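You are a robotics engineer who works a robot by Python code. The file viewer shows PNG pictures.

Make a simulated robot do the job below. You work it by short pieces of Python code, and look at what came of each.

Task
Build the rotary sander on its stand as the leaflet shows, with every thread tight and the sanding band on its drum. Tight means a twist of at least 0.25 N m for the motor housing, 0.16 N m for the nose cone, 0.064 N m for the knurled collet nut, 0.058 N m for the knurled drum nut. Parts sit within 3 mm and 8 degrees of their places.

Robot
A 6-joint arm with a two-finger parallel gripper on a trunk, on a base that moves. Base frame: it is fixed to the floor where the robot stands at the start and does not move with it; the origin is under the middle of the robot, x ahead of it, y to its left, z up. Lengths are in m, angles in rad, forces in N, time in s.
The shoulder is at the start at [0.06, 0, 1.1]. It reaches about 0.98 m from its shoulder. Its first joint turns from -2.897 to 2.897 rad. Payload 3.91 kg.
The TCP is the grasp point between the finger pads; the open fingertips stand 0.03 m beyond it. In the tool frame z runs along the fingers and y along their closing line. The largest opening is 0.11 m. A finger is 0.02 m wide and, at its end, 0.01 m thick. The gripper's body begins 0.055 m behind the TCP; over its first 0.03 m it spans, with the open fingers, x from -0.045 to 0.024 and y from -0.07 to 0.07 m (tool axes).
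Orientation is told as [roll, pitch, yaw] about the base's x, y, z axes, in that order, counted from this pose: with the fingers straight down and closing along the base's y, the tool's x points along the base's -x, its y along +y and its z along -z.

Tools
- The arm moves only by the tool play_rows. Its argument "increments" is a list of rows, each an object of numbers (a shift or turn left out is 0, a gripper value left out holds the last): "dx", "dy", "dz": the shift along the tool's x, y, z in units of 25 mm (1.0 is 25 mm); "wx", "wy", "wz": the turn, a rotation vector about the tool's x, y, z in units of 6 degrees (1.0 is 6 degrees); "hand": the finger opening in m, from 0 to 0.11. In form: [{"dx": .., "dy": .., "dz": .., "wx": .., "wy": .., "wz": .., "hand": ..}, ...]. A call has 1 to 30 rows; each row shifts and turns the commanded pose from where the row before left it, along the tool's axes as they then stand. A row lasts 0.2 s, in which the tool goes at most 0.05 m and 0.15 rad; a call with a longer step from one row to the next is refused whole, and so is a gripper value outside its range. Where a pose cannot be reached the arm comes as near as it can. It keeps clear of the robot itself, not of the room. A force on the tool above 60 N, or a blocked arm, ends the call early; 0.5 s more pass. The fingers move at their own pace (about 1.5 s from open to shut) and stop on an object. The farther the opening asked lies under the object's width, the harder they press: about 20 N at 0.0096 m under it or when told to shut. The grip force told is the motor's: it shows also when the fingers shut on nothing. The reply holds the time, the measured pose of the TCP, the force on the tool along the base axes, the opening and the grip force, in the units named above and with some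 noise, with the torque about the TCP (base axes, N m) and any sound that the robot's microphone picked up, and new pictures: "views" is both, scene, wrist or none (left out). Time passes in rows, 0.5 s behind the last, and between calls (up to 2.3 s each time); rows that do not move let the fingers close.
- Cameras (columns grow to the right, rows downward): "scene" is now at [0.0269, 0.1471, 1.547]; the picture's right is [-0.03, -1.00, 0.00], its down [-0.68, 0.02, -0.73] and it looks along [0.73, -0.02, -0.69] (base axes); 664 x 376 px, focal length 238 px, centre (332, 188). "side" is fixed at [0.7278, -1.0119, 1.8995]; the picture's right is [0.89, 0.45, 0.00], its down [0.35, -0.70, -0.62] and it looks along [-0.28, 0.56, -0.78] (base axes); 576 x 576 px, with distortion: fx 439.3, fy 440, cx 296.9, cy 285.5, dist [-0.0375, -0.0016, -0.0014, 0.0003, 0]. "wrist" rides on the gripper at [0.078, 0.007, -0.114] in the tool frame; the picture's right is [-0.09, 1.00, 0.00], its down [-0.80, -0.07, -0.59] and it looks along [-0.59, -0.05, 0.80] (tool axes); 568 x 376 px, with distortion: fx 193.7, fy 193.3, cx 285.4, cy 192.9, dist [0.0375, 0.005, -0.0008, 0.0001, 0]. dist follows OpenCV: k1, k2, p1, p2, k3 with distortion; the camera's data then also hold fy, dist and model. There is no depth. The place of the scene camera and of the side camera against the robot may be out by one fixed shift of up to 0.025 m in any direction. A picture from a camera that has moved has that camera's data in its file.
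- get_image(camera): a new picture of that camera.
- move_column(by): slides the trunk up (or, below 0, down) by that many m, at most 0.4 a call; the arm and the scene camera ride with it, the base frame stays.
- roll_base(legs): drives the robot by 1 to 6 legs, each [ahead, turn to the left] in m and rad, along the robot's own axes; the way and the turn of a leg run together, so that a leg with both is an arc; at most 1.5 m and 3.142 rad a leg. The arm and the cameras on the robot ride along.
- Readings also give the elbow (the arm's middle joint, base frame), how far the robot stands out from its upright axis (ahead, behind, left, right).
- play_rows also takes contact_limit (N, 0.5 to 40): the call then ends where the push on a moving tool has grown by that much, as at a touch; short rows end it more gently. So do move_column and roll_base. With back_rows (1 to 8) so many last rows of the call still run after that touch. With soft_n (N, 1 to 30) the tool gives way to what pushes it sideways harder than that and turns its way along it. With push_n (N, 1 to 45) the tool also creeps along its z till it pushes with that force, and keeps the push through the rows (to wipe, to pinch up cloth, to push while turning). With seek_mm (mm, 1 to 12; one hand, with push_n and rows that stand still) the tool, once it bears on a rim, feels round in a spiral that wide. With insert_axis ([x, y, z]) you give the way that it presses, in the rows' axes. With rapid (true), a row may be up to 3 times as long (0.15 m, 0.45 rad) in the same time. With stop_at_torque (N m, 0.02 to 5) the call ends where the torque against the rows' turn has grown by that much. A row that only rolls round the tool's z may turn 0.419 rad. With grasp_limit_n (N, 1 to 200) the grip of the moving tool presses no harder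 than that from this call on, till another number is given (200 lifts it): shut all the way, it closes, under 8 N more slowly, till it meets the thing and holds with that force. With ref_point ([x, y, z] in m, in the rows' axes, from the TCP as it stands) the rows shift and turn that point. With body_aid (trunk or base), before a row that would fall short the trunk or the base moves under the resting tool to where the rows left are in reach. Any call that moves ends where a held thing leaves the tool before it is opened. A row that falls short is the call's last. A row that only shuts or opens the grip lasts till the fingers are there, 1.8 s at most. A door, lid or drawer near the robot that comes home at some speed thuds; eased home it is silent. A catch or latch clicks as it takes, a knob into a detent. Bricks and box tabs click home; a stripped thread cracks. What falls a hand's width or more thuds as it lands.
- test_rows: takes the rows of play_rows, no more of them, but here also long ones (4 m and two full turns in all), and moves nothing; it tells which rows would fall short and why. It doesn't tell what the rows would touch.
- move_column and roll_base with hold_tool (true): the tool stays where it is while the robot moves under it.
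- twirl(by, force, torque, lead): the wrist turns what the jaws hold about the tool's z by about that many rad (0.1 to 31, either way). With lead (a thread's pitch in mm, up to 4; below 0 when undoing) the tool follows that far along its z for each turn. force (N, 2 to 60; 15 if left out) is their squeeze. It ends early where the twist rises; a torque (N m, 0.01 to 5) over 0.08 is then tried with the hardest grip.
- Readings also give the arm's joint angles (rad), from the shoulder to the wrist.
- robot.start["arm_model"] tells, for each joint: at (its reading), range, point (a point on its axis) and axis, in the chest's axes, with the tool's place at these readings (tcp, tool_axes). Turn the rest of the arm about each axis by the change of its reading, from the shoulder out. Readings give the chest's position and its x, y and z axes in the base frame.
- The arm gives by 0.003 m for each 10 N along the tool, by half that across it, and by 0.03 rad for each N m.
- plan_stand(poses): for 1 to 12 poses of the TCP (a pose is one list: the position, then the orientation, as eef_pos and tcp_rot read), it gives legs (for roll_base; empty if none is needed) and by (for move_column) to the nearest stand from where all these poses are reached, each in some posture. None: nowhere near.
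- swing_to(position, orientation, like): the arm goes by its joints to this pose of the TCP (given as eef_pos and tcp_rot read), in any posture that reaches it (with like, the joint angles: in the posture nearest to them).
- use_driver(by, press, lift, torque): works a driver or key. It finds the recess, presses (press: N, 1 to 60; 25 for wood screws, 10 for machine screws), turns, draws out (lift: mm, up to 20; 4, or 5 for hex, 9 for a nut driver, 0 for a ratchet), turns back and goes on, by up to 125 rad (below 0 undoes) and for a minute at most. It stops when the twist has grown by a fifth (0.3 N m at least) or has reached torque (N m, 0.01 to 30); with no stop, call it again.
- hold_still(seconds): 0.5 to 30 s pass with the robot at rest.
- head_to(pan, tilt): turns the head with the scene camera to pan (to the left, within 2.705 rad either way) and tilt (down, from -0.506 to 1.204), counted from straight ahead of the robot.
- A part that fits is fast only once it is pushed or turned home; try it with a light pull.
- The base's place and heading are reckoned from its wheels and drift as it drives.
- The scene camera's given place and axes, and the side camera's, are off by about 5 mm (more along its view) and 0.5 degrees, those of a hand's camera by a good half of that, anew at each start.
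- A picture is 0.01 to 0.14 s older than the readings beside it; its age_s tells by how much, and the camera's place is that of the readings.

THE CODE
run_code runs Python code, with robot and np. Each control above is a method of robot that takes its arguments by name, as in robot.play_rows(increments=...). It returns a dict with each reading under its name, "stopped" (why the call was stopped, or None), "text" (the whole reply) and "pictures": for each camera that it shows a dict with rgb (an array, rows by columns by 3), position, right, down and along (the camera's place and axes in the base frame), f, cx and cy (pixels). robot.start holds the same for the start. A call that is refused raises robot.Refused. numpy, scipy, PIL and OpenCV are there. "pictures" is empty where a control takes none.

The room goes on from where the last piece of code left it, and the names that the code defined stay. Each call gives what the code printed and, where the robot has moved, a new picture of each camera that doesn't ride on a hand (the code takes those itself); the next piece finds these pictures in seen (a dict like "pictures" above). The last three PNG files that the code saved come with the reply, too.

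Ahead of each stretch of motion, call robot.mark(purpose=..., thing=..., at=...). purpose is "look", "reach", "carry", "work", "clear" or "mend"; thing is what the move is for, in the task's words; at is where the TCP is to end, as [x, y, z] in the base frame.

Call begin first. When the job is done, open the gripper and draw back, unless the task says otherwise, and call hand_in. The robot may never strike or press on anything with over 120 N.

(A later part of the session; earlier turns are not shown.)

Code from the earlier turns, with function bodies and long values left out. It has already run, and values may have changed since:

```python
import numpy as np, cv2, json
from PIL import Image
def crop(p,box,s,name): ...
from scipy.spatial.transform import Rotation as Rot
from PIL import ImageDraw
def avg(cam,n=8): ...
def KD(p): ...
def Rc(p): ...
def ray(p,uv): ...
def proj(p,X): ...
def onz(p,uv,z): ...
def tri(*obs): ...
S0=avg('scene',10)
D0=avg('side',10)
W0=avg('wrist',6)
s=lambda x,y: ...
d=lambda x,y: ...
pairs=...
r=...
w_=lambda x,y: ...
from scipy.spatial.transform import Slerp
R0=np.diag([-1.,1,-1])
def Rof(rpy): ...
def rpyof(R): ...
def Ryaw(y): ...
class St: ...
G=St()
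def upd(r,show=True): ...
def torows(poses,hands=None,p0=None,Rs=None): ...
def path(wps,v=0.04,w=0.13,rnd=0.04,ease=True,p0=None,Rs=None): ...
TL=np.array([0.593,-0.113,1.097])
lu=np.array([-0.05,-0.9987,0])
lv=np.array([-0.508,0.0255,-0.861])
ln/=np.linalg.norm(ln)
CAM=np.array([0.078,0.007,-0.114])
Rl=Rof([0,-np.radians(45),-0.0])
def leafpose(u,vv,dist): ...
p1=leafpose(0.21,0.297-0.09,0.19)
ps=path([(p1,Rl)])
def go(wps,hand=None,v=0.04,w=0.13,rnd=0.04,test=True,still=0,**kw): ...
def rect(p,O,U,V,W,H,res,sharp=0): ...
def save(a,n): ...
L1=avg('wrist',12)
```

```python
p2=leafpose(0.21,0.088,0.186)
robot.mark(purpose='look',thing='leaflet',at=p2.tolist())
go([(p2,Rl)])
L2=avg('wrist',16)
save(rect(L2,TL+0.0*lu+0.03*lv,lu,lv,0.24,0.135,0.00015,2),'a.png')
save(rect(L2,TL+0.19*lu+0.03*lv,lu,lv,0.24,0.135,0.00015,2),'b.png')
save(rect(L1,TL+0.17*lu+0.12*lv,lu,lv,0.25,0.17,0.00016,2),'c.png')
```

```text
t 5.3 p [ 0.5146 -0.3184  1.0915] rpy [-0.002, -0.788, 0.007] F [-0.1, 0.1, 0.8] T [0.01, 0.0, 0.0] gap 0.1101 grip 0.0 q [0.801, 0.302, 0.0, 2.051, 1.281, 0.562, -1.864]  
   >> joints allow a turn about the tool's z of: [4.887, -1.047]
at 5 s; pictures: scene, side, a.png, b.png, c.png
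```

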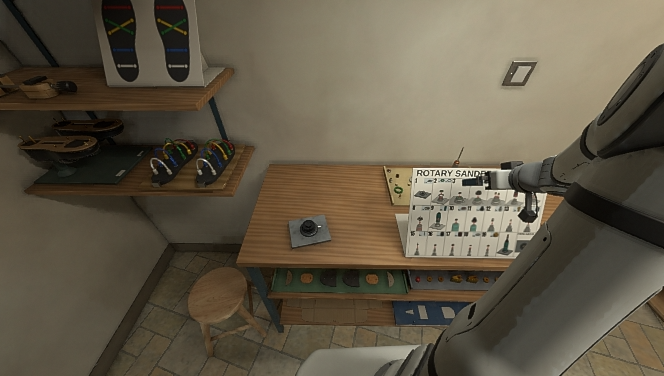

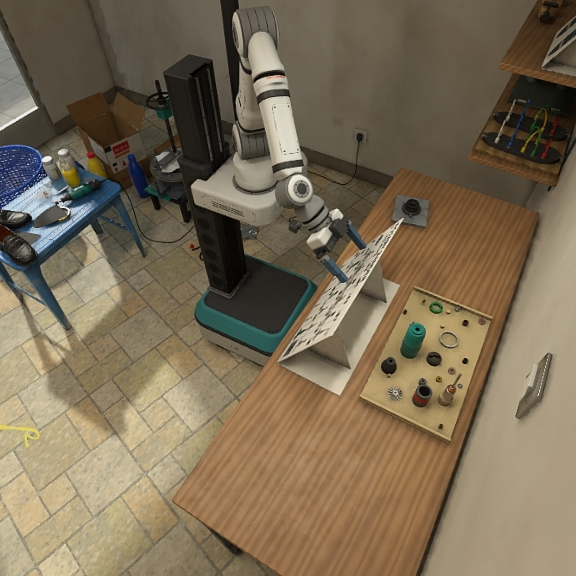

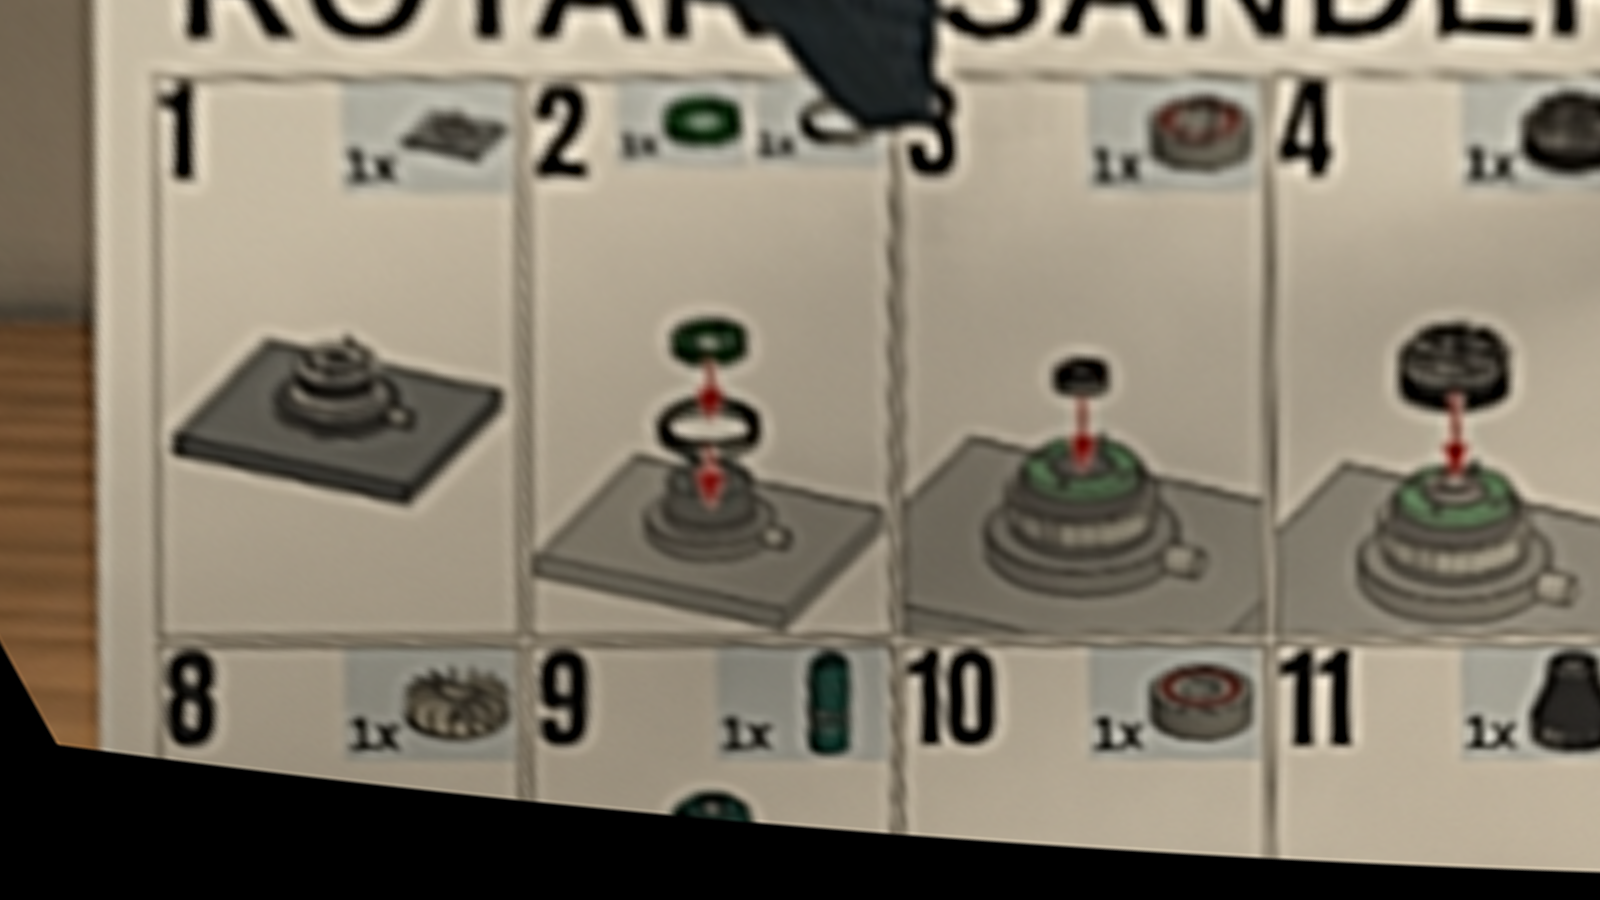

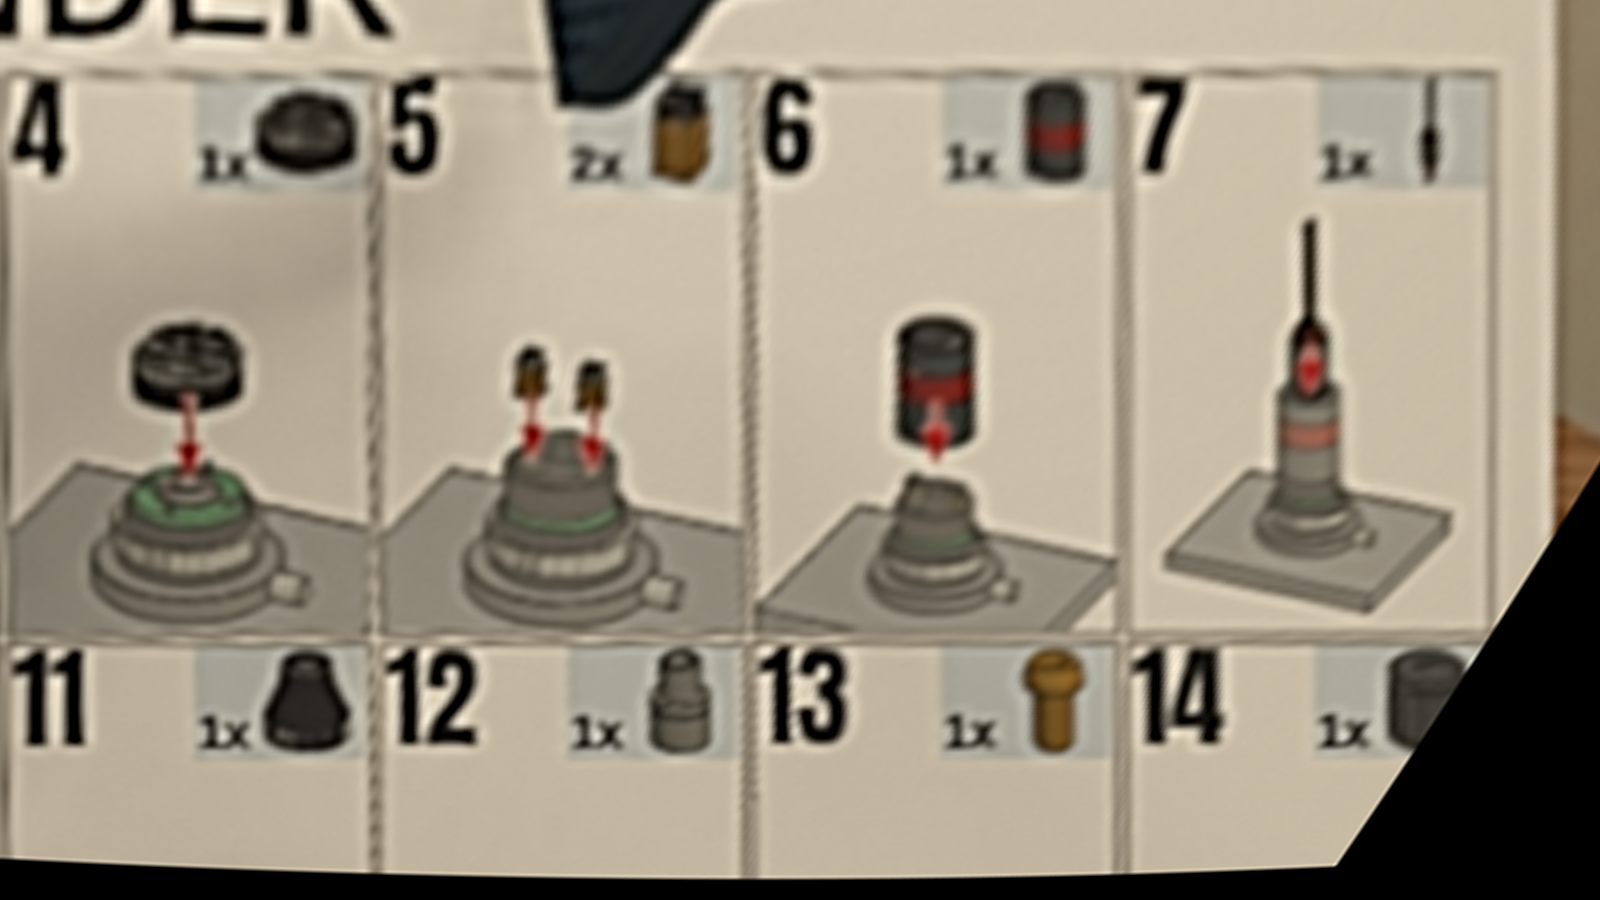

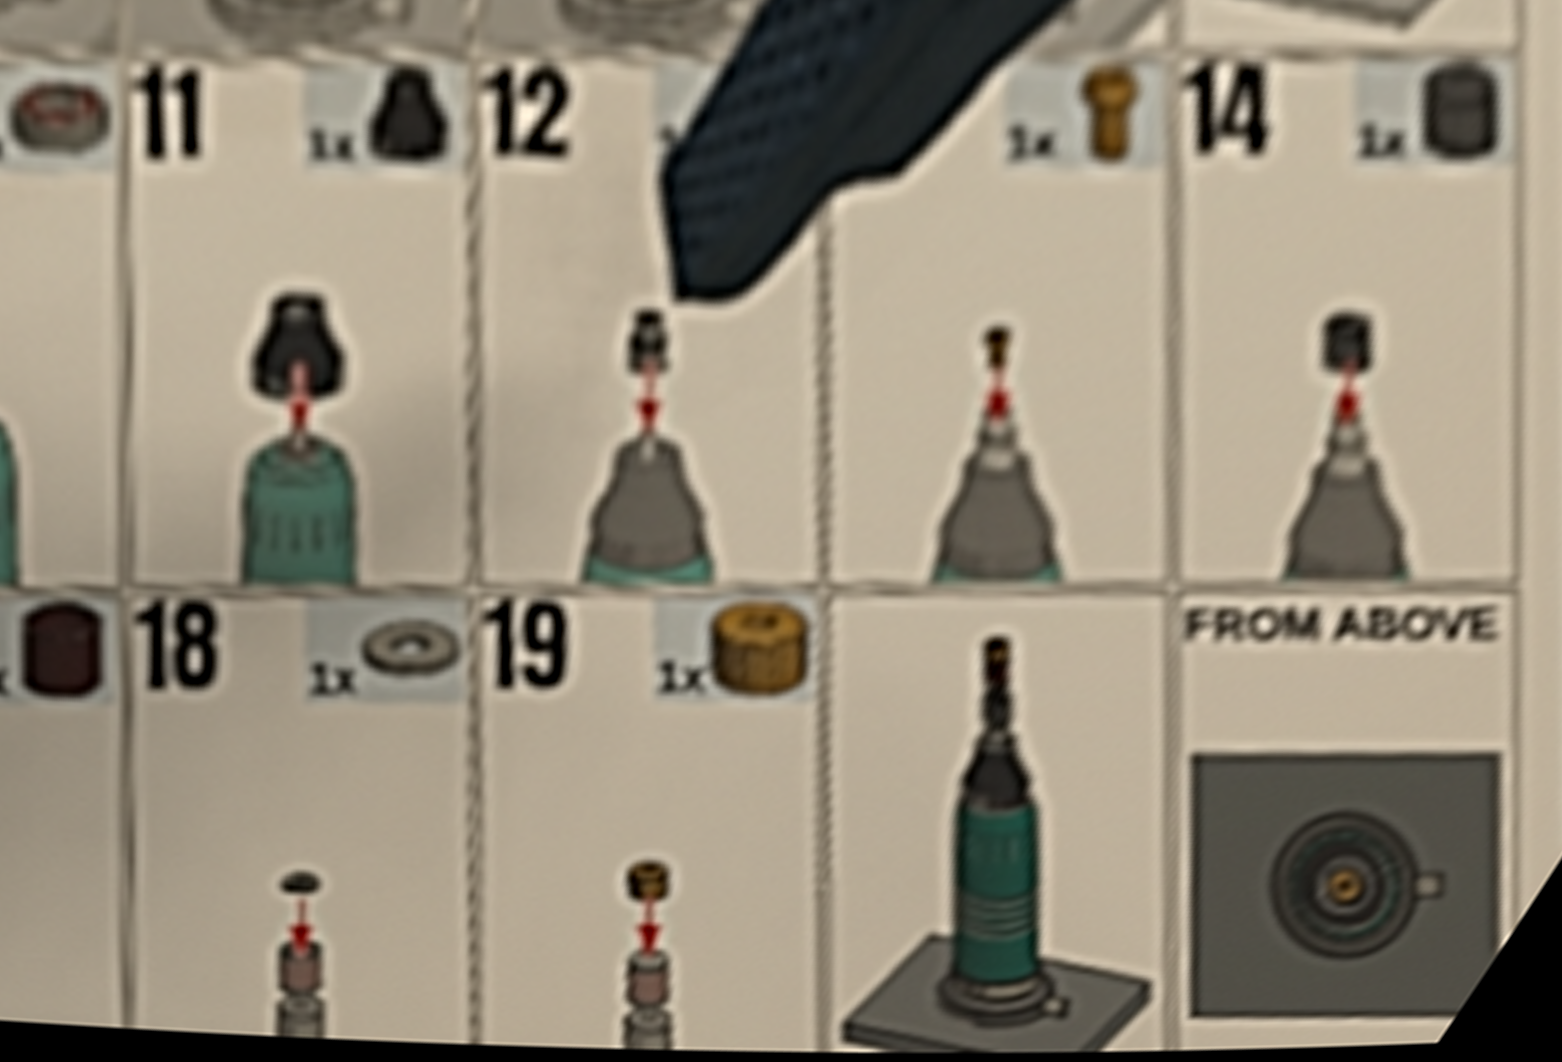

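```python
print('p2',p2,'reached',G.p)
AM=robot.start['arm_model']; JI=[0,1,3,4,5,6]
def fk(q,chest=np.array([0,0,1.1]),head=0.):
    R=np.eye(3);t=np.zeros(3);pts={}
    for i in JI:
        a=np.array(AM['axis'][i]);a/=np.linalg.norm(a);c=np.array(AM['point'][i])
        pts[i]=R@c+t
        Ri=Rot.from_rotvec(a*(q[i]-AM['at'][i])).as_matrix()
        t=R@(c-Ri@c)+t;R=R@Ri
    H=Rot.from_euler('z',head).as_matrix()
    return H@(R@np.array(AM['tcp'])+t)+chest,H@R@np.array(AM['tool_axes']).T,{k:H@v+chest for k,v in pts.items()}
pp,RR,_=fk(G.r['joint angles'],np.array(G.r['chest position'])); print(pp,rpyof(RR),G.r['tcp_rot'],G.r['chest position'])
from scipy.optimize import least_squares
def ik(p,R,chest,head,q0=None):
    q0=np.array([0,0.6,0,1.5,0,1.0,0]) if q0 is None else np.array(q0)
    def f(x):
        q=np.zeros(7);q[JI]=x;a,B,_=fk(q,chest,head);return np.r_[a-p,0.3*Rot.from_matrix(B.T@R).as_rotvec()]
    s_=least_squares(f,q0[JI]);q=np.zeros(7);q[JI]=s_.x;return q,np.linalg.norm(s_.fun)
TR=TL+0.42*lu
def leafclear(pts):
    e=np.linspace(TL,TR,43);out=[]
    for a,b in((1,3),(3,4),(4,5),(5,6)):
        sg=np.linspace(pts[a],pts[b],25);out.append(np.linalg.norm(sg[:,None]-e[None],axis=2).min())
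    return np.round(out,3)
b_=lambda x,y:(345+x/7-.5,275+y/7-.5)
ZT=0.841
parts0={'collet':(548,196,.005),'green':(638,230,.003),'brushA':(420,262,.005),'peg1':(722,260,.005),'peg2':(682,358,.005),'spindle':(788,236,.01),'band':(842,336,.007),'bearA':(958,326,.004),'ring':(728,450,.003),'housing':(452,535,0),'mandrel':(478,334,.03),'holder':(624,586,.007),'drum':(840,602,.007),'bearB':(747,670,.004),'cone':(306,648,.004),'peg3':(307,708,.004),'dnut':(657,730,.005),'cnut':(543,746,.008),'washer':(805,777,.001),'fan':(350,830,.005),'stator':(528,875,0),'arm':(703,872,.005),'brushB':(670,1062,.005)}
PT={k:onz(D0,b_(x,y),ZT+h) for k,(x,y,h) in parts0.items()}
for k,v in PT.items():
    q,e=ik(np.array([v[0],v[1],ZT+0.032]),Ryaw(0),np.array([0.13,-0.2,1.185]),-0.055)
    print(k,v,round(e,4),np.round(q,2),leafclear(fk(q,np.array([0.13,-0.2,1.185]),-0.055)[2]))
for uv,z in [((120,186),.45),((187,222),0),((165,185),.3),((142,195),0),((135,228),0)]: print(onz(D0,uv,z))
print('stool',onz(S0,(247,290),.45),onz(S0,(265,335),0))
```

```text
p2 [ 0.5136 -0.3195  1.0904] reached [ 0.5146 -0.3184  1.0915]
[ 0.5136 -0.3184  1.0925] [-0.0018 -0.7892  0.0043] [-0.002, -0.788, 0.007] [-0.001, 0.0003, 1.1]
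collet [ 0.719  -0.1564  0.846 ] 0.0 [-0.14  0.92  0.    1.79  0.    0.43  0.09] [0.287 0.21  0.108 0.129]
green [ 0.7584 -0.155   0.844 ] 0.0 [-0.14  0.97  0.    1.64  0.    0.53  0.08] [0.271 0.203 0.136 0.168]
brushA [ 0.6807 -0.2135  0.846 ] 0.0 [-0.03  0.87  0.    1.93  0.    0.34 -0.02] [0.299 0.218 0.081 0.095]
peg1 [ 0.7943 -0.156   0.846 ] 0.0 [-0.13  1.03  0.    1.5   0.    0.61  0.08] [0.253 0.196 0.156 0.204]
peg2 [ 0.7921 -0.2116  0.846 ] 0.0 [-0.04  1.02  0.    1.52  0.    0.6  -0.01] [0.254 0.198 0.157 0.205]
spindle [ 0.8158 -0.1355  0.851 ] 0.0 [-0.16  1.07  0.    1.4   0.    0.67  0.11] [0.24  0.191 0.164 0.224]
band [ 0.8485 -0.1731  0.848 ] 0.0 [-0.1   1.13  0.    1.25  0.    0.76  0.05] [0.218 0.186 0.175 0.259]
bearA [ 0.8912 -0.1443  0.845 ] 0.0 [-0.14  1.24  0.    1.    0.    0.9   0.08] [0.179 0.166 0.173 0.3  ]
ring [ 0.8205 -0.245   0.844 ] 0.0 [ 0.01  1.08  0.    1.39  0.    0.68 -0.07] [0.237 0.192 0.17  0.235]
housing [ 0.7327 -0.3299  0.841 ] 0.0 [ 0.17  0.95  0.    1.69  0.    0.5  -0.23] [0.277 0.205 0.124 0.152]
mandrel [ 0.7137 -0.2559  0.871 ] 0.0 [ 0.04  0.91  0.    1.8   0.    0.42 -0.1 ] [0.287 0.212 0.109 0.129]
holder [ 0.7996 -0.3265  0.848 ] 0.0 [ 0.14  1.06  0.    1.43  0.    0.65 -0.2 ] [0.244 0.192 0.162 0.218]
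drum [ 0.877  -0.2962  0.848 ] 0.0 [ 0.08  1.21  0.    1.07  0.    0.86 -0.13] [0.19  0.173 0.177 0.293]
bearB [ 0.8522 -0.3391  0.845 ] 0.0 [ 0.15  1.17  0.    1.17  0.    0.81 -0.2 ] [0.206 0.179 0.175 0.271]
cone [ 0.6977 -0.405   0.845 ] 0.0 [ 0.32  0.94  0.    1.73  0.    0.47 -0.38] [0.287 0.206 0.099 0.121]
peg3 [ 0.7064 -0.4288  0.845 ] 0.0 [ 0.36  0.96  0.    1.67  0.    0.51 -0.41] [0.281 0.201 0.106 0.13 ]
dnut [ 0.8279 -0.3796  0.846 ] 0.0 [ 0.21  1.14  0.    1.24  0.    0.76 -0.27] [0.219 0.181 0.168 0.249]
cnut [ 0.791  -0.4067  0.849 ] 0.0 [ 0.27  1.08  0.    1.37  0.    0.69 -0.33] [0.24  0.185 0.155 0.213]
washer [ 0.8836 -0.3715  0.842 ] 0.0 [ 0.18  1.27  0.    0.93  0.    0.94 -0.24] [0.169 0.157 0.167 0.304]
fan [ 0.7372 -0.4692  0.846 ] 0.0 [ 0.4   1.03  0.    1.49  0.    0.62 -0.45] [0.261 0.188 0.125 0.163]
stator [ 0.8016 -0.4546  0.841 ] 0.0 [ 0.33  1.14  0.    1.24  0.    0.76 -0.39] [0.223 0.174 0.155 0.226]
arm [ 0.8586 -0.4278  0.846 ] 0.0 [ 0.27  1.25  0.    0.99  0.    0.9  -0.32] [0.18  0.16  0.163 0.282]
brushB [ 0.867  -0.5028  0.846 ] 0.0 [ 0.36  1.37  0.    0.71  0.    1.06 -0.42] [0.133 0.122 0.137 0.294]
[-0.8964  0.1905  0.45  ]
[-0.784   0.4772 -0.    ]
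[-0.8369  0.4362  0.3   ]
[-1.2048  0.5563  0.    ]
[-1.043   0.2894  0.    ]
stool [0.5147 0.5273 0.45  ] [0.4517 0.5198 0.    ]
at 5 s; pictures: none, as the robot has not moved
```

```python
robot.mark(purpose='reach',thing='trim ring',at=[0.63,-0.55,1.176])
upd(robot.move_column(by=0.085))
r=upd(robot.roll_base(legs=[[0,-1.57],[0.058,0],[0.2085,1.515]]))
print(r['text'])
W1=avg('wrist',8)
crop(W1,(0,0,568,376),2,'a.png')
```

```text
t 6.9 p [ 0.5143 -0.3189  1.1769] rpy [0.0, -0.788, 0.005] F [-0.5, 0.5, 0.1] T [0.01, 0.06, 0.0] gap 0.1101 grip 0.0 q [0.803, 0.304, 0.0, 2.053, 1.285, 0.564, -1.869]  
t 16.1 p [ 0.6092 -0.5745  1.1772] rpy [-0.001, -0.789, -0.071] F [0.4, -1.0, -0.4] T [0.03, 0.03, -0.01] gap 0.1101 grip 0.1 q [0.799, 0.3, 0.0, 2.054, 1.286, 0.559, -1.868]  
time: 16.1
eef_pos: [0.6092, -0.5745, 1.1772]
tcp_rot: [-0.001, -0.789, -0.071]
wrist_force: [0.4, -1.0, -0.4]
ft_torque: [0.03, 0.03, -0.01]
finger_gap: 0.1101
grip_force: 0.1
joint angles: [0.799, 0.3, 0.0, 2.054, 1.286, 0.559, -1.868]
elbow: [0.2794, -0.3432, 1.5562]
trunk travel left (down, up): [-0.61, 0.0]
robot x, y, heading: [0.1195, -0.2193, -0.076]
stands out: [0.543, 0.26, 0.263, 0.388]
chest position: [0.119, -0.2198, 1.185]
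chest axes: [[0.9972, -0.0742, -0.0003], [0.0742, 0.9972, 0.0], [0.0003, 0.0, 1.0]]
head pan, tilt: [-0.028, 0.754]
at 16 s; pictures: scene, side, a.png
```

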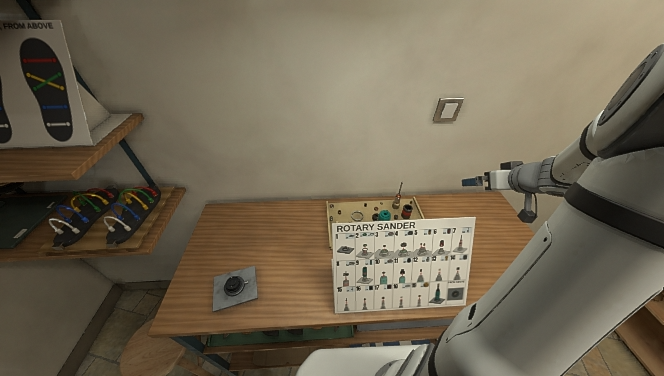

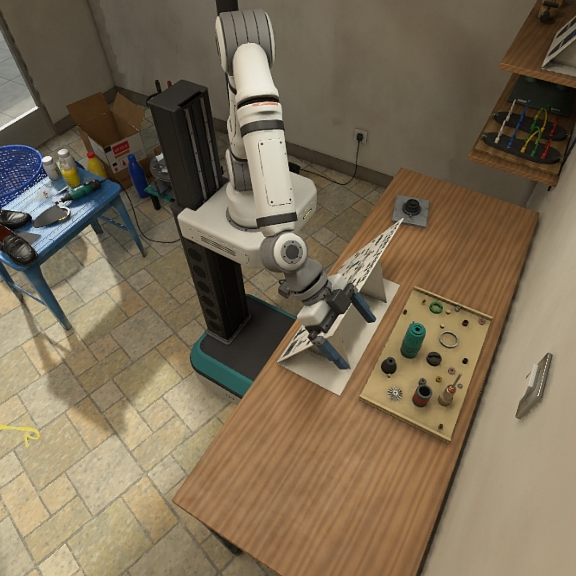

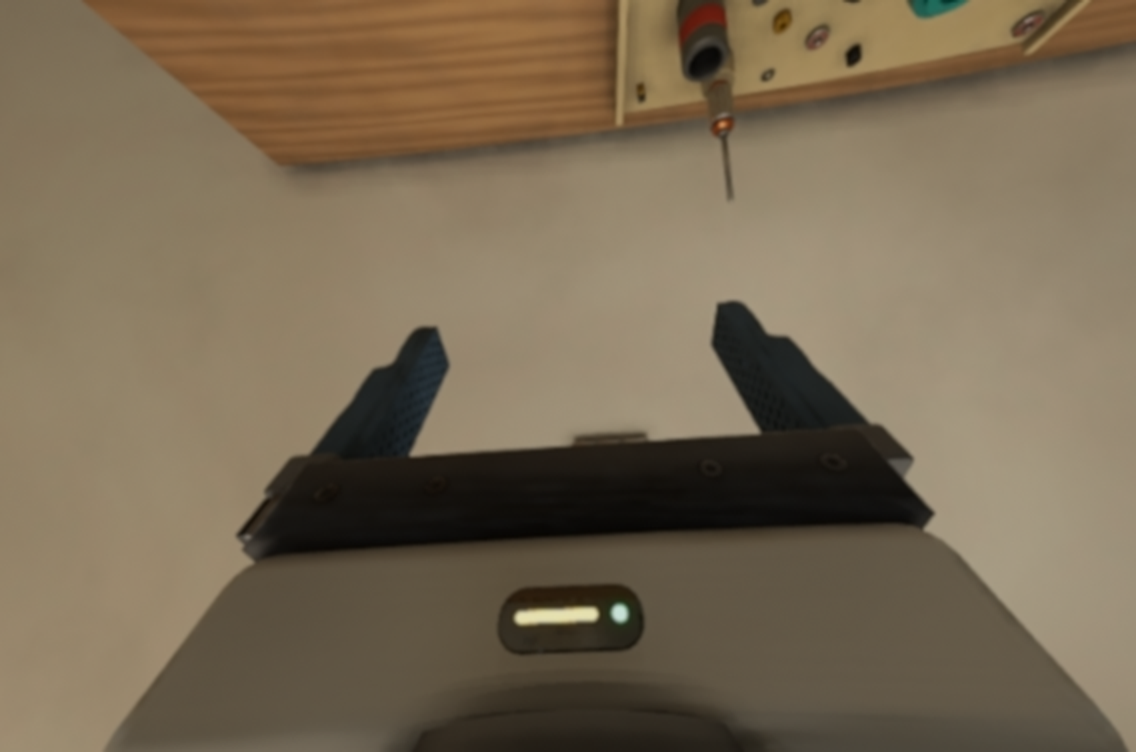

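```python
S1=avg('scene',8)
K3={k:tri((S0,a),(D0,b))[0] for k,(a,b) in pairs.items()}
def overlay(p,box,sc,pts,name,polys=(),sharp=0,gain=1):
    src=p.get('rgbf',p['rgb'].astype(np.float32))
    if sharp: src=src+sharp*(src-cv2.GaussianBlur(src,(0,0),1.2))
    src=255*(np.clip(src,0,255)/255)**(1/gain)
    im=Image.fromarray(np.clip(src,0,255).astype(np.uint8)).crop(box); im=im.resize((int(im.width*sc),int(im.height*sc)),Image.BICUBIC); dr=ImageDraw.Draw(im)
    T=lambda u:((u[0]+.5-box[0])*sc,(u[1]+.5-box[1])*sc)
    for k,X in pts.items():
        x,y=T(proj(p,X)[0]); dr.line([x-5,y,x+5,y],fill=(255,0,255)); dr.line([x,y-5,x,y+5],fill=(255,0,255)); dr.text((x+5,y+3),str(k),fill=(0,255,255))
    for pl in polys:
        for u in proj(p,pl):
            x,y=T(u); dr.ellipse([x-1,y-1,x+1,y+1],fill=(255,0,255))
    if name: im.save(name)
    return im
overlay(S1,(140,170,500,345),4,K3,'a.png')
overlay(W1,(290,0,568,120),5,PT,'b.png')
```

```text
at 16 s; pictures: a.png, b.png
```

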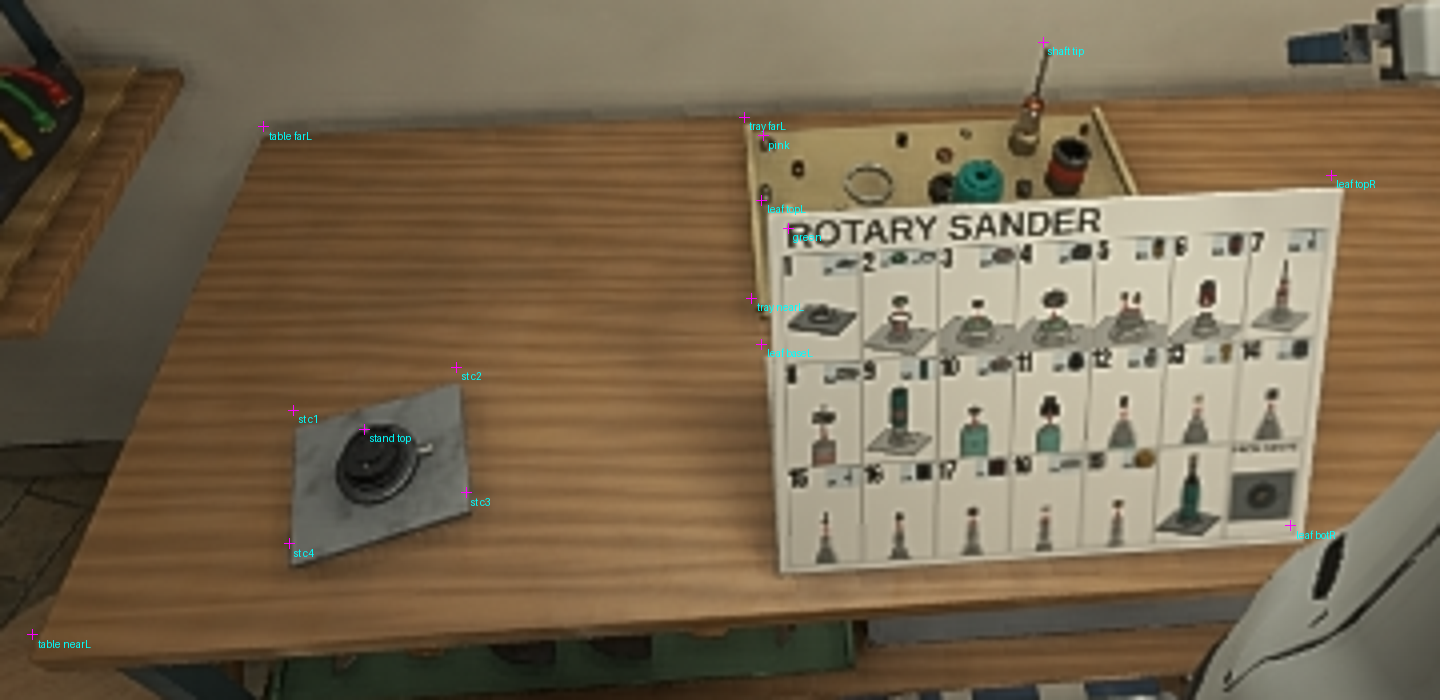

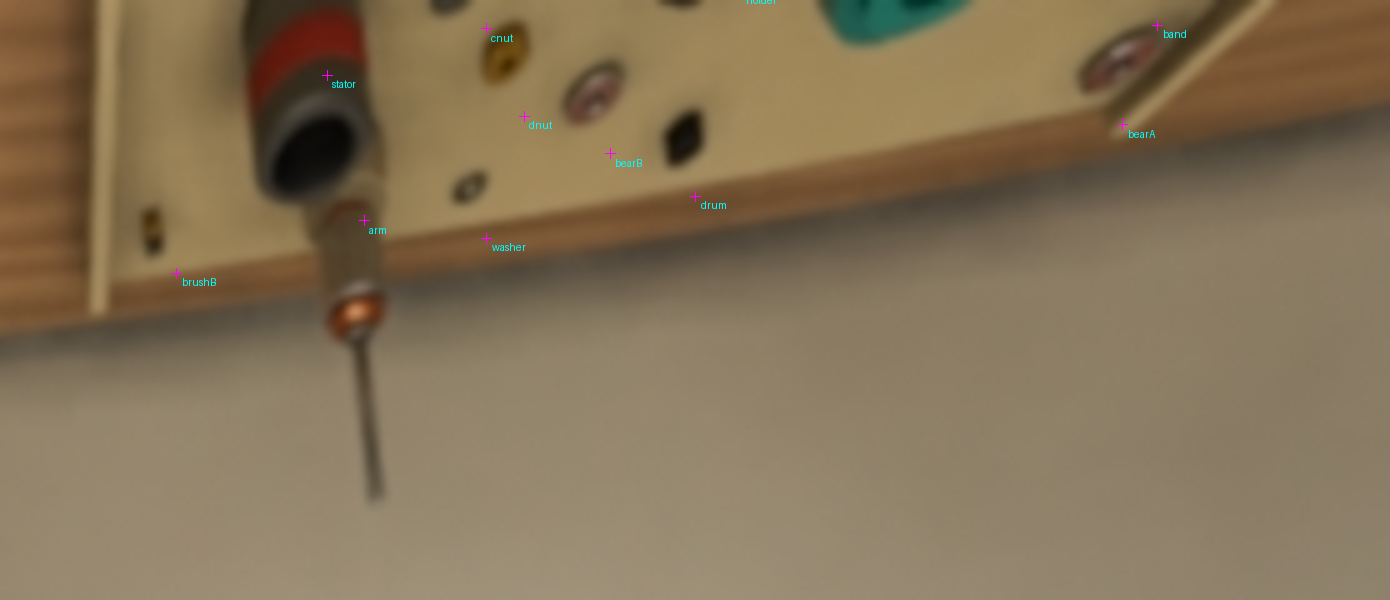

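```python
s1=lambda x,y:(140+x/4-.5,170+y/4-.5)
ob={'leaf topL':s1(769,213),'leaf topR':s1(1344,188),'leaf botR':s1(1303,540),'st c1':s1(297,428),'st c2':s1(461,383),'st c3':s1(470,511),'st c4':s1(291,563),'shaft tip':s1(1048,48),'table farL':s1(265,137),'table nearL':s1(33,660),'tray farL':s1(747,124)}
def tf(x,X): return Rot.from_euler('z',x[2]).apply(np.array(X)-[.6,-.2,0])+[.6+x[0],-.2+x[1],x[3]]
s_=least_squares(lambda x:np.concatenate([proj(S1,tf(x,K3[k]))[0]-np.array(v) for k,v in ob.items()]),np.zeros(4)); print(s_.x,np.round(s_.fun,1))
DR=s_.x.copy(); DR[3]=0
PT={k:tf(DR,v) for k,v in PT.items()}
TL=tf(DR,K3['leaf topL']);TR=tf(DR,K3['leaf topR']); STD=tf(DR,K3['stand top']); print(TL,TR,STD)
CH=np.array(G.r['chest position']);HD=-0.0743
for k,v in PT.items():
    q,e=ik(np.array([v[0],v[1],ZT+0.032]),Ryaw(0),CH,HD)
    print(k,v,round(e,4),np.round(q,2),leafclear(fk(q,CH,HD)[2]))
overlay(W1,(290,0,568,120),5,PT,'b.png')
```

```text
[-0.012  -0.0047  0.0061 -0.0018] [ 0.3  0.5  0.  -0.2 -0.  -0.3 -0.4 -0.3 -0.2 -0.3  0.3 -0.2  0.2  0.2  0.4  0.6 -0.7  0.1 -0.2 -0.4  0.1  0.5]
[ 0.5801 -0.118   1.0961] [ 0.5617 -0.5373  1.0981] [0.5464 0.2161 0.8789]
collet [ 0.7067 -0.1604  0.846 ] 0.0 [-0.19  0.92  0.    1.79  0.    0.44  0.12] [0.287 0.211 0.109 0.13 ]
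green [ 0.7461 -0.1588  0.844 ] 0.0 [-0.19  0.97  0.    1.64  0.    0.53  0.11] [0.27  0.204 0.136 0.169]
brushA [ 0.6688 -0.2178  0.846 ] 0.0 [-0.09  0.87  0.    1.93  0.    0.34  0.01] [0.299 0.219 0.081 0.095]
peg1 [ 0.782  -0.1596  0.846 ] 0.0 [-0.18  1.03  0.    1.5   0.    0.61  0.11] [0.253 0.197 0.157 0.204]
peg2 [ 0.7801 -0.2152  0.846 ] 0.0 [-0.09  1.02  0.    1.52  0.    0.6   0.02] [0.254 0.199 0.158 0.205]
spindle [ 0.8034 -0.139   0.851 ] 0.0 [-0.21  1.07  0.    1.39  0.    0.68  0.14] [0.239 0.191 0.165 0.225]
band [ 0.8363 -0.1764  0.848 ] 0.0 [-0.15  1.13  0.    1.26  0.    0.76  0.07] [0.219 0.186 0.176 0.259]
bearA [ 0.8788 -0.1473  0.845 ] 0.0 [-0.18  1.24  0.    1.    0.    0.9   0.11] [0.179 0.166 0.173 0.3  ]
ring [ 0.8088 -0.2484  0.844 ] 0.0 [-0.04  1.07  0.    1.39  0.    0.68 -0.04] [0.237 0.194 0.171 0.235]
housing [ 0.7215 -0.3339  0.841 ] 0.0 [ 0.12  0.95  0.    1.71  0.    0.49 -0.2 ] [0.277 0.206 0.125 0.152]
mandrel [ 0.702  -0.2599  0.871 ] 0.0 [-0.01  0.91  0.    1.81  0.    0.42 -0.07] [0.287 0.213 0.109 0.129]
holder [ 0.7884 -0.3301  0.848 ] 0.0 [ 0.1   1.05  0.    1.45  0.    0.65 -0.17] [0.245 0.194 0.163 0.218]
drum [ 0.8655 -0.2993  0.848 ] 0.0 [ 0.03  1.21  0.    1.08  0.    0.85 -0.11] [0.192 0.176 0.179 0.294]
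bearB [ 0.8411 -0.3423  0.845 ] 0.0 [ 0.1   1.16  0.    1.19  0.    0.8  -0.18] [0.208 0.182 0.177 0.271]
cone [ 0.6869 -0.4091  0.845 ] 0.0 [ 0.27  0.93  0.    1.75  0.    0.46 -0.35] [0.287 0.207 0.1   0.121]
peg3 [ 0.6958 -0.4329  0.845 ] 0.0 [ 0.31  0.95  0.    1.69  0.    0.5  -0.38] [0.282 0.203 0.106 0.131]
dnut [ 0.817  -0.3829  0.846 ] 0.0 [ 0.17  1.13  0.    1.26  0.    0.75 -0.24] [0.221 0.183 0.17  0.249]
cnut [ 0.7802 -0.4103  0.849 ] 0.0 [ 0.23  1.07  0.    1.4   0.    0.67 -0.3 ] [0.241 0.188 0.157 0.214]
washer [ 0.8726 -0.3745  0.842 ] 0.0 [ 0.14  1.26  0.    0.96  0.    0.92 -0.21] [0.173 0.161 0.17  0.304]
fan [ 0.7268 -0.4731  0.846 ] 0.0 [ 0.35  1.02  0.    1.52  0.    0.6  -0.43] [0.262 0.19  0.126 0.163]
stator [ 0.7912 -0.4581  0.841 ] 0.0 [ 0.29  1.12  0.    1.27  0.    0.74 -0.36] [0.226 0.177 0.157 0.227]
arm [ 0.8479 -0.431   0.846 ] 0.0 [ 0.23  1.23  0.    1.02  0.    0.89 -0.3 ] [0.185 0.165 0.167 0.282]
brushB [ 0.8568 -0.506   0.846 ] 0.0 [ 0.32  1.35  0.    0.77  0.    1.02 -0.39] [0.142 0.131 0.144 0.294]
at 16 s; pictures: b.png
```

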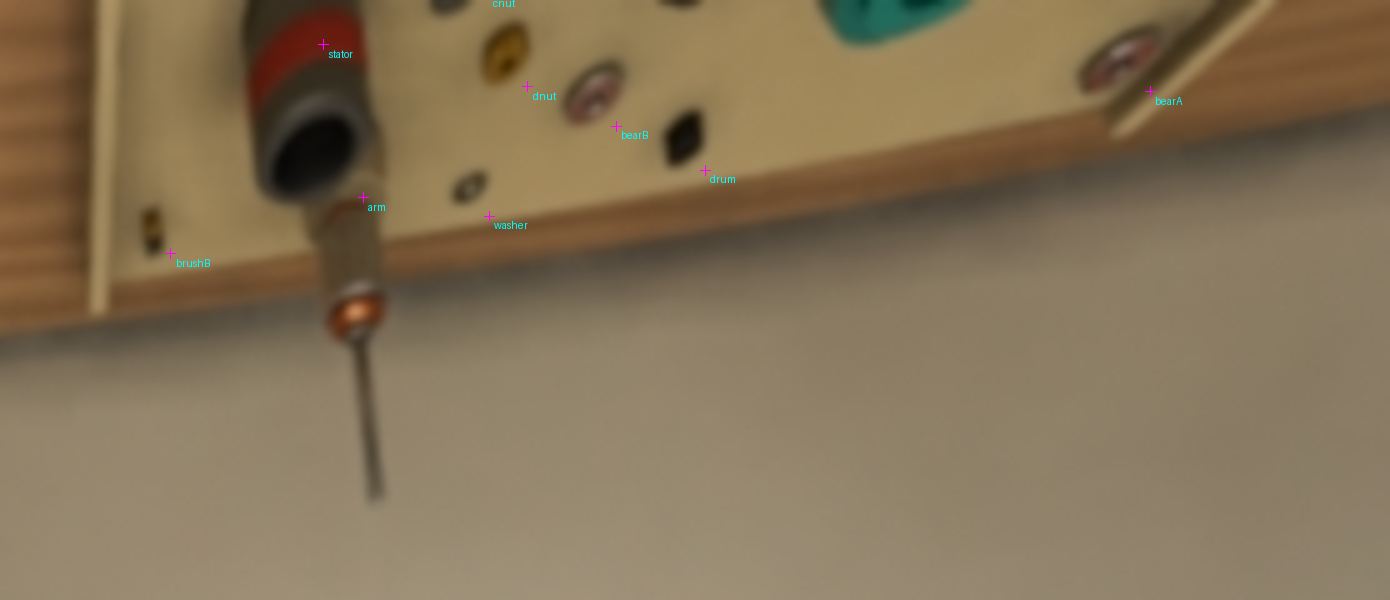

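```python
robot.mark(purpose='reach',thing='trim ring',at=[0.80,-0.255,0.86])
go([([0.765,-0.42,1.07],Ryaw(0))])
T1=avg('wrist',10)
go([([0.785,-0.28,1.01],Ryaw(0))],hand=0.08)
T2=avg('wrist',10)
overlay(T1,(130,0,568,220),3.5,PT,'a.png',sharp=1)
overlay(T2,(40,0,478,220),3.5,PT,'b.png',sharp=1)
```

```text
t 18.2 p [ 0.7658 -0.4206  1.0709] rpy [-0.003, 0.005, -0.001] F [0.4, 0.4, 0.5] T [-0.01, 0.03, 0.0] gap 0.1101 grip 0.1 q [0.248, 0.73, 0.0, 1.457, -0.003, 0.958, -0.319]  
   >> joints allow a turn about the tool's z of: [3.316, -2.618]
t 19.7 p [ 0.7853 -0.2794  1.0087] rpy [0.005, -0.003, -0.002] F [0.1, 0.2, -0.3] T [0.03, 0.01, 0.01] gap 0.08 grip 0.1 q [0.019, 0.792, 0.0, 1.529, 0.005, 0.815, -0.096]  
   >> joints allow a turn about the tool's z of: [2.967, -2.793]
at 20 s; pictures: scene, side, a.png, b.png
```

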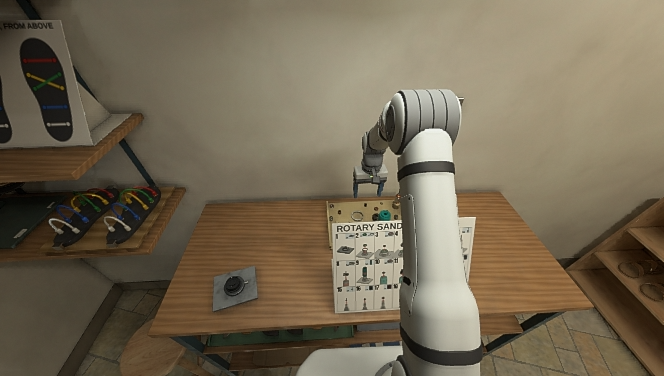

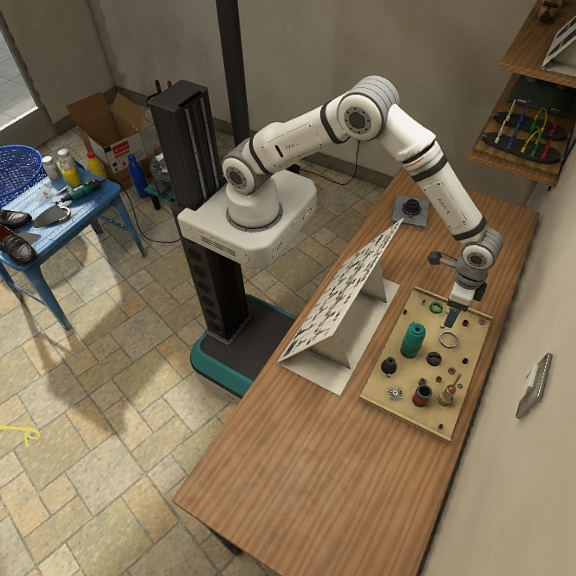

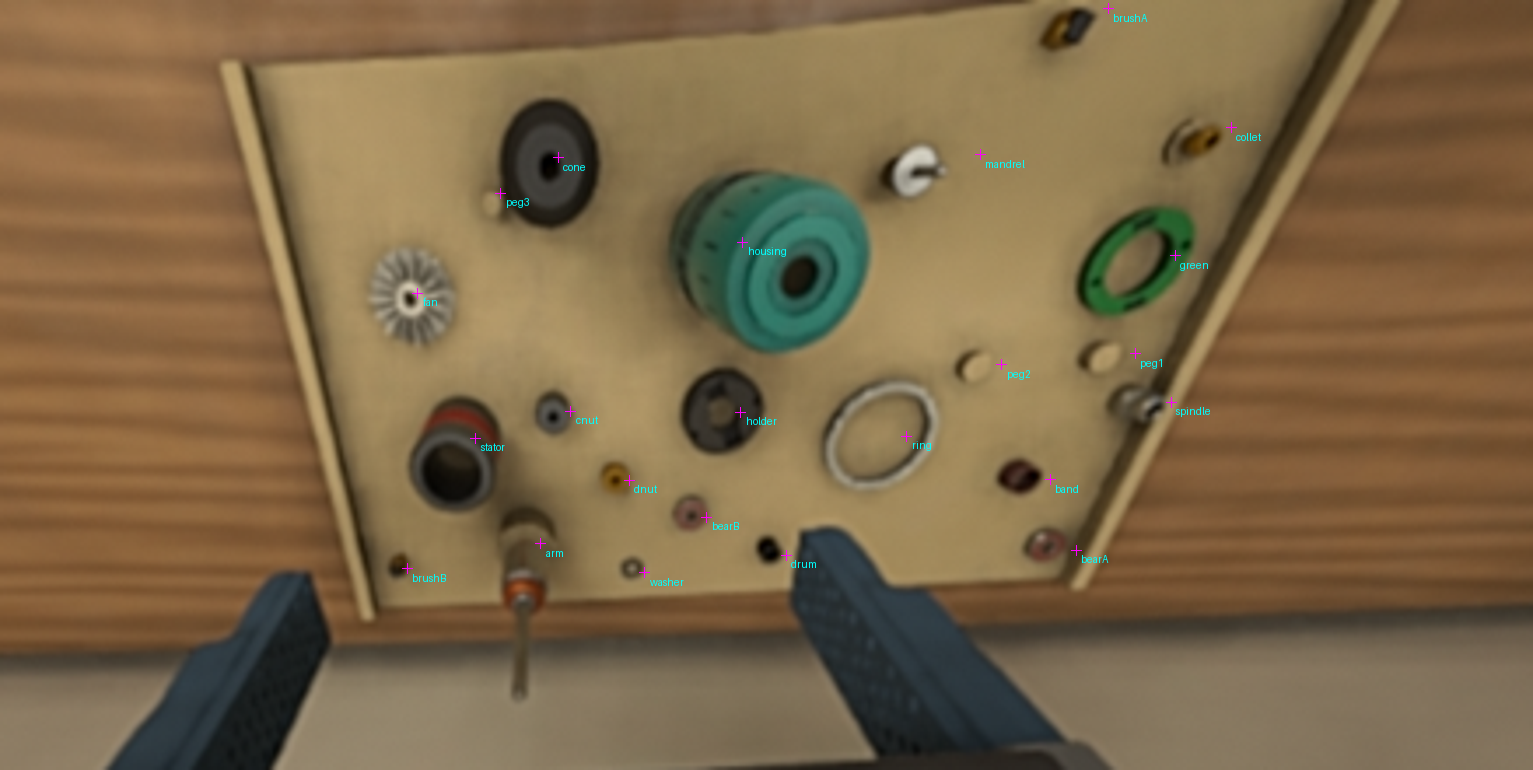

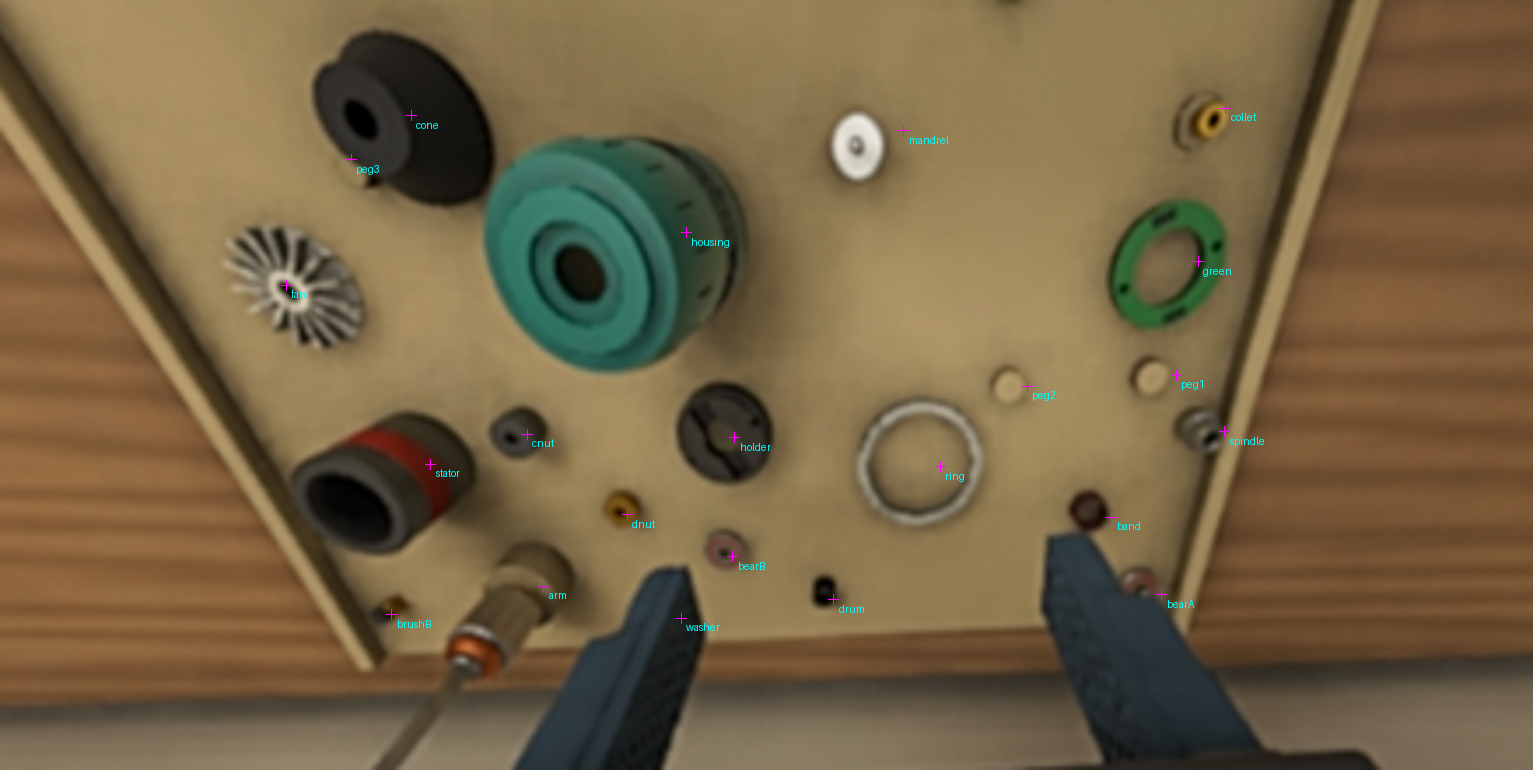

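```python
# nominal mount from readings
PW=[W0,L1,L2,W1,T1,T2]
logs=[l for l in G.log]
import re
def parse(t):
    return np.array(eval(re.search(r'eef_pos: (\[.*?\])',t).group(1))),Rof(eval(re.search(r'tcp_rot: (\[.*?\])',t).group(1)))
PS=[parse(t) for t in logs]
ms=[]
for w in PW:
    best=min(PS,key=lambda a:np.linalg.norm(a[0]+a[1]@CAM-w['position']))
    ms.append(np.r_[best[1].T@(w['position']-best[0]),Rot.from_matrix(best[1].T@Rc(w)).as_rotvec()])
ms=np.array(ms);print(ms)
MT0=ms[:,:3].mean(0);MR0=Rot.from_rotvec(ms[:,3:]).mean().as_matrix();print(MT0,MR0)
def toolof(w):
    if 'tool' in w: return w['tool']
    R=Rc(w)@MR0.T; w['tool']=(np.array(w['position'])-R@MT0,R); return w['tool']
t1=lambda x,y:(130+x/3.5-.5,y/3.5-.5); t2=lambda x,y:(40+x/3.5-.5,y/3.5-.5)
ob={'ring':((882,435),(921,462)),'green':((1138,260),(1169,264)),'housing':((799,276),(581,272)),'cone':((549,165),(361,118)),'fan':((410,298),(288,291)),'cnut':((553,416),(511,438)),'dnut':((615,480),(620,512)),'bearB':((691,515),(724,552)),'peg2':((977,366),(1009,387)),'peg1':((1104,356),(1152,378)),'collet':((1208,140),(1214,120)),'mandrel':((915,170),(858,146)),'holder':((722,414),(724,437)),'stator':((453,471),(347,509)),'band':((1022,477),(1089,513)),'spindle':((1155,407),(1211,440)),'trayFR':((366,617),(366,666))}
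for k,(a,b) in ob.items(): print(k,*tri((T1,t1(*a)),(T2,t2(*b))))
def tipcorners(w,gap):
    p,R=toolof(w); return {f'{i}':p+R@np.array([x,y*gap/2,0.03]) for i,(x,y) in enumerate([(.01,1),(-.01,1),(.01,-1),(-.01,-1)])}
overlay(W1,(170,135,410,235),6,tipcorners(W1,0.11),'a.png',gain=1.8)
overlay(T2,(170,135,410,235),6,tipcorners(T2,0.08),'b.png',gain=1.8)
```

```text
[[ 0.0778  0.0065 -0.1136 -0.4786 -0.5271  1.5964]
 [ 0.0768  0.0055 -0.1134 -0.4814 -0.5264  1.5948]
 [ 0.0768  0.0052 -0.1134 -0.4813 -0.5271  1.5979]
 [ 0.0769  0.0072 -0.1113 -0.4791 -0.5259  1.5965]
 [ 0.077   0.0074 -0.113  -0.4833 -0.5288  1.5953]
 [ 0.0779  0.0063 -0.114  -0.482  -0.529   1.5952]]
[ 0.0772  0.0063 -0.1131] [[-0.0876 -0.8009 -0.5924]
 [ 0.9962 -0.0695 -0.0532]
 [ 0.0014 -0.5948  0.8039]]
ring [ 0.8101 -0.2557  0.8337] [0.0004, 0.0004]
green [ 0.7477 -0.1638  0.8313] [0.0002, 0.0002]
housing [ 0.7223 -0.3386  0.9396] [0.0004, 0.0004]
cone [ 0.6885 -0.4128  0.8663] [0.0003, 0.0003]
fan [ 0.729  -0.4781  0.8398] [0.0001, 0.0001]
cnut [ 0.7822 -0.4189  0.8457] [0.0002, 0.0002]
dnut [ 0.8196 -0.3895  0.8365] [0.0003, 0.0003]
bearB [ 0.844  -0.3487  0.8336] [0.0002, 0.0002]
peg2 [ 0.7822 -0.2201  0.8358] [0.0001, 0.0001]
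peg1 [ 0.7848 -0.164   0.8343] [0.0003, 0.0003]
collet [ 0.7095 -0.1595  0.8363] [0.0004, 0.0004]
mandrel [ 0.7042 -0.2732  0.8513] [0.0003, 0.0003]
holder [ 0.791  -0.3366  0.8376] [0.0003, 0.0003]
stator [ 0.7906 -0.4642  0.8874] [0.0001, 0.0001]
band [ 0.8384 -0.1826  0.8367] [0.0001, 0.0001]
spindle [ 0.8067 -0.142   0.8475] [0.0006, 0.0006]
trayFR [ 0.8885 -0.5386  0.8398] [0.0005, 0.0005]
at 20 s; pictures: a.png, b.png
```

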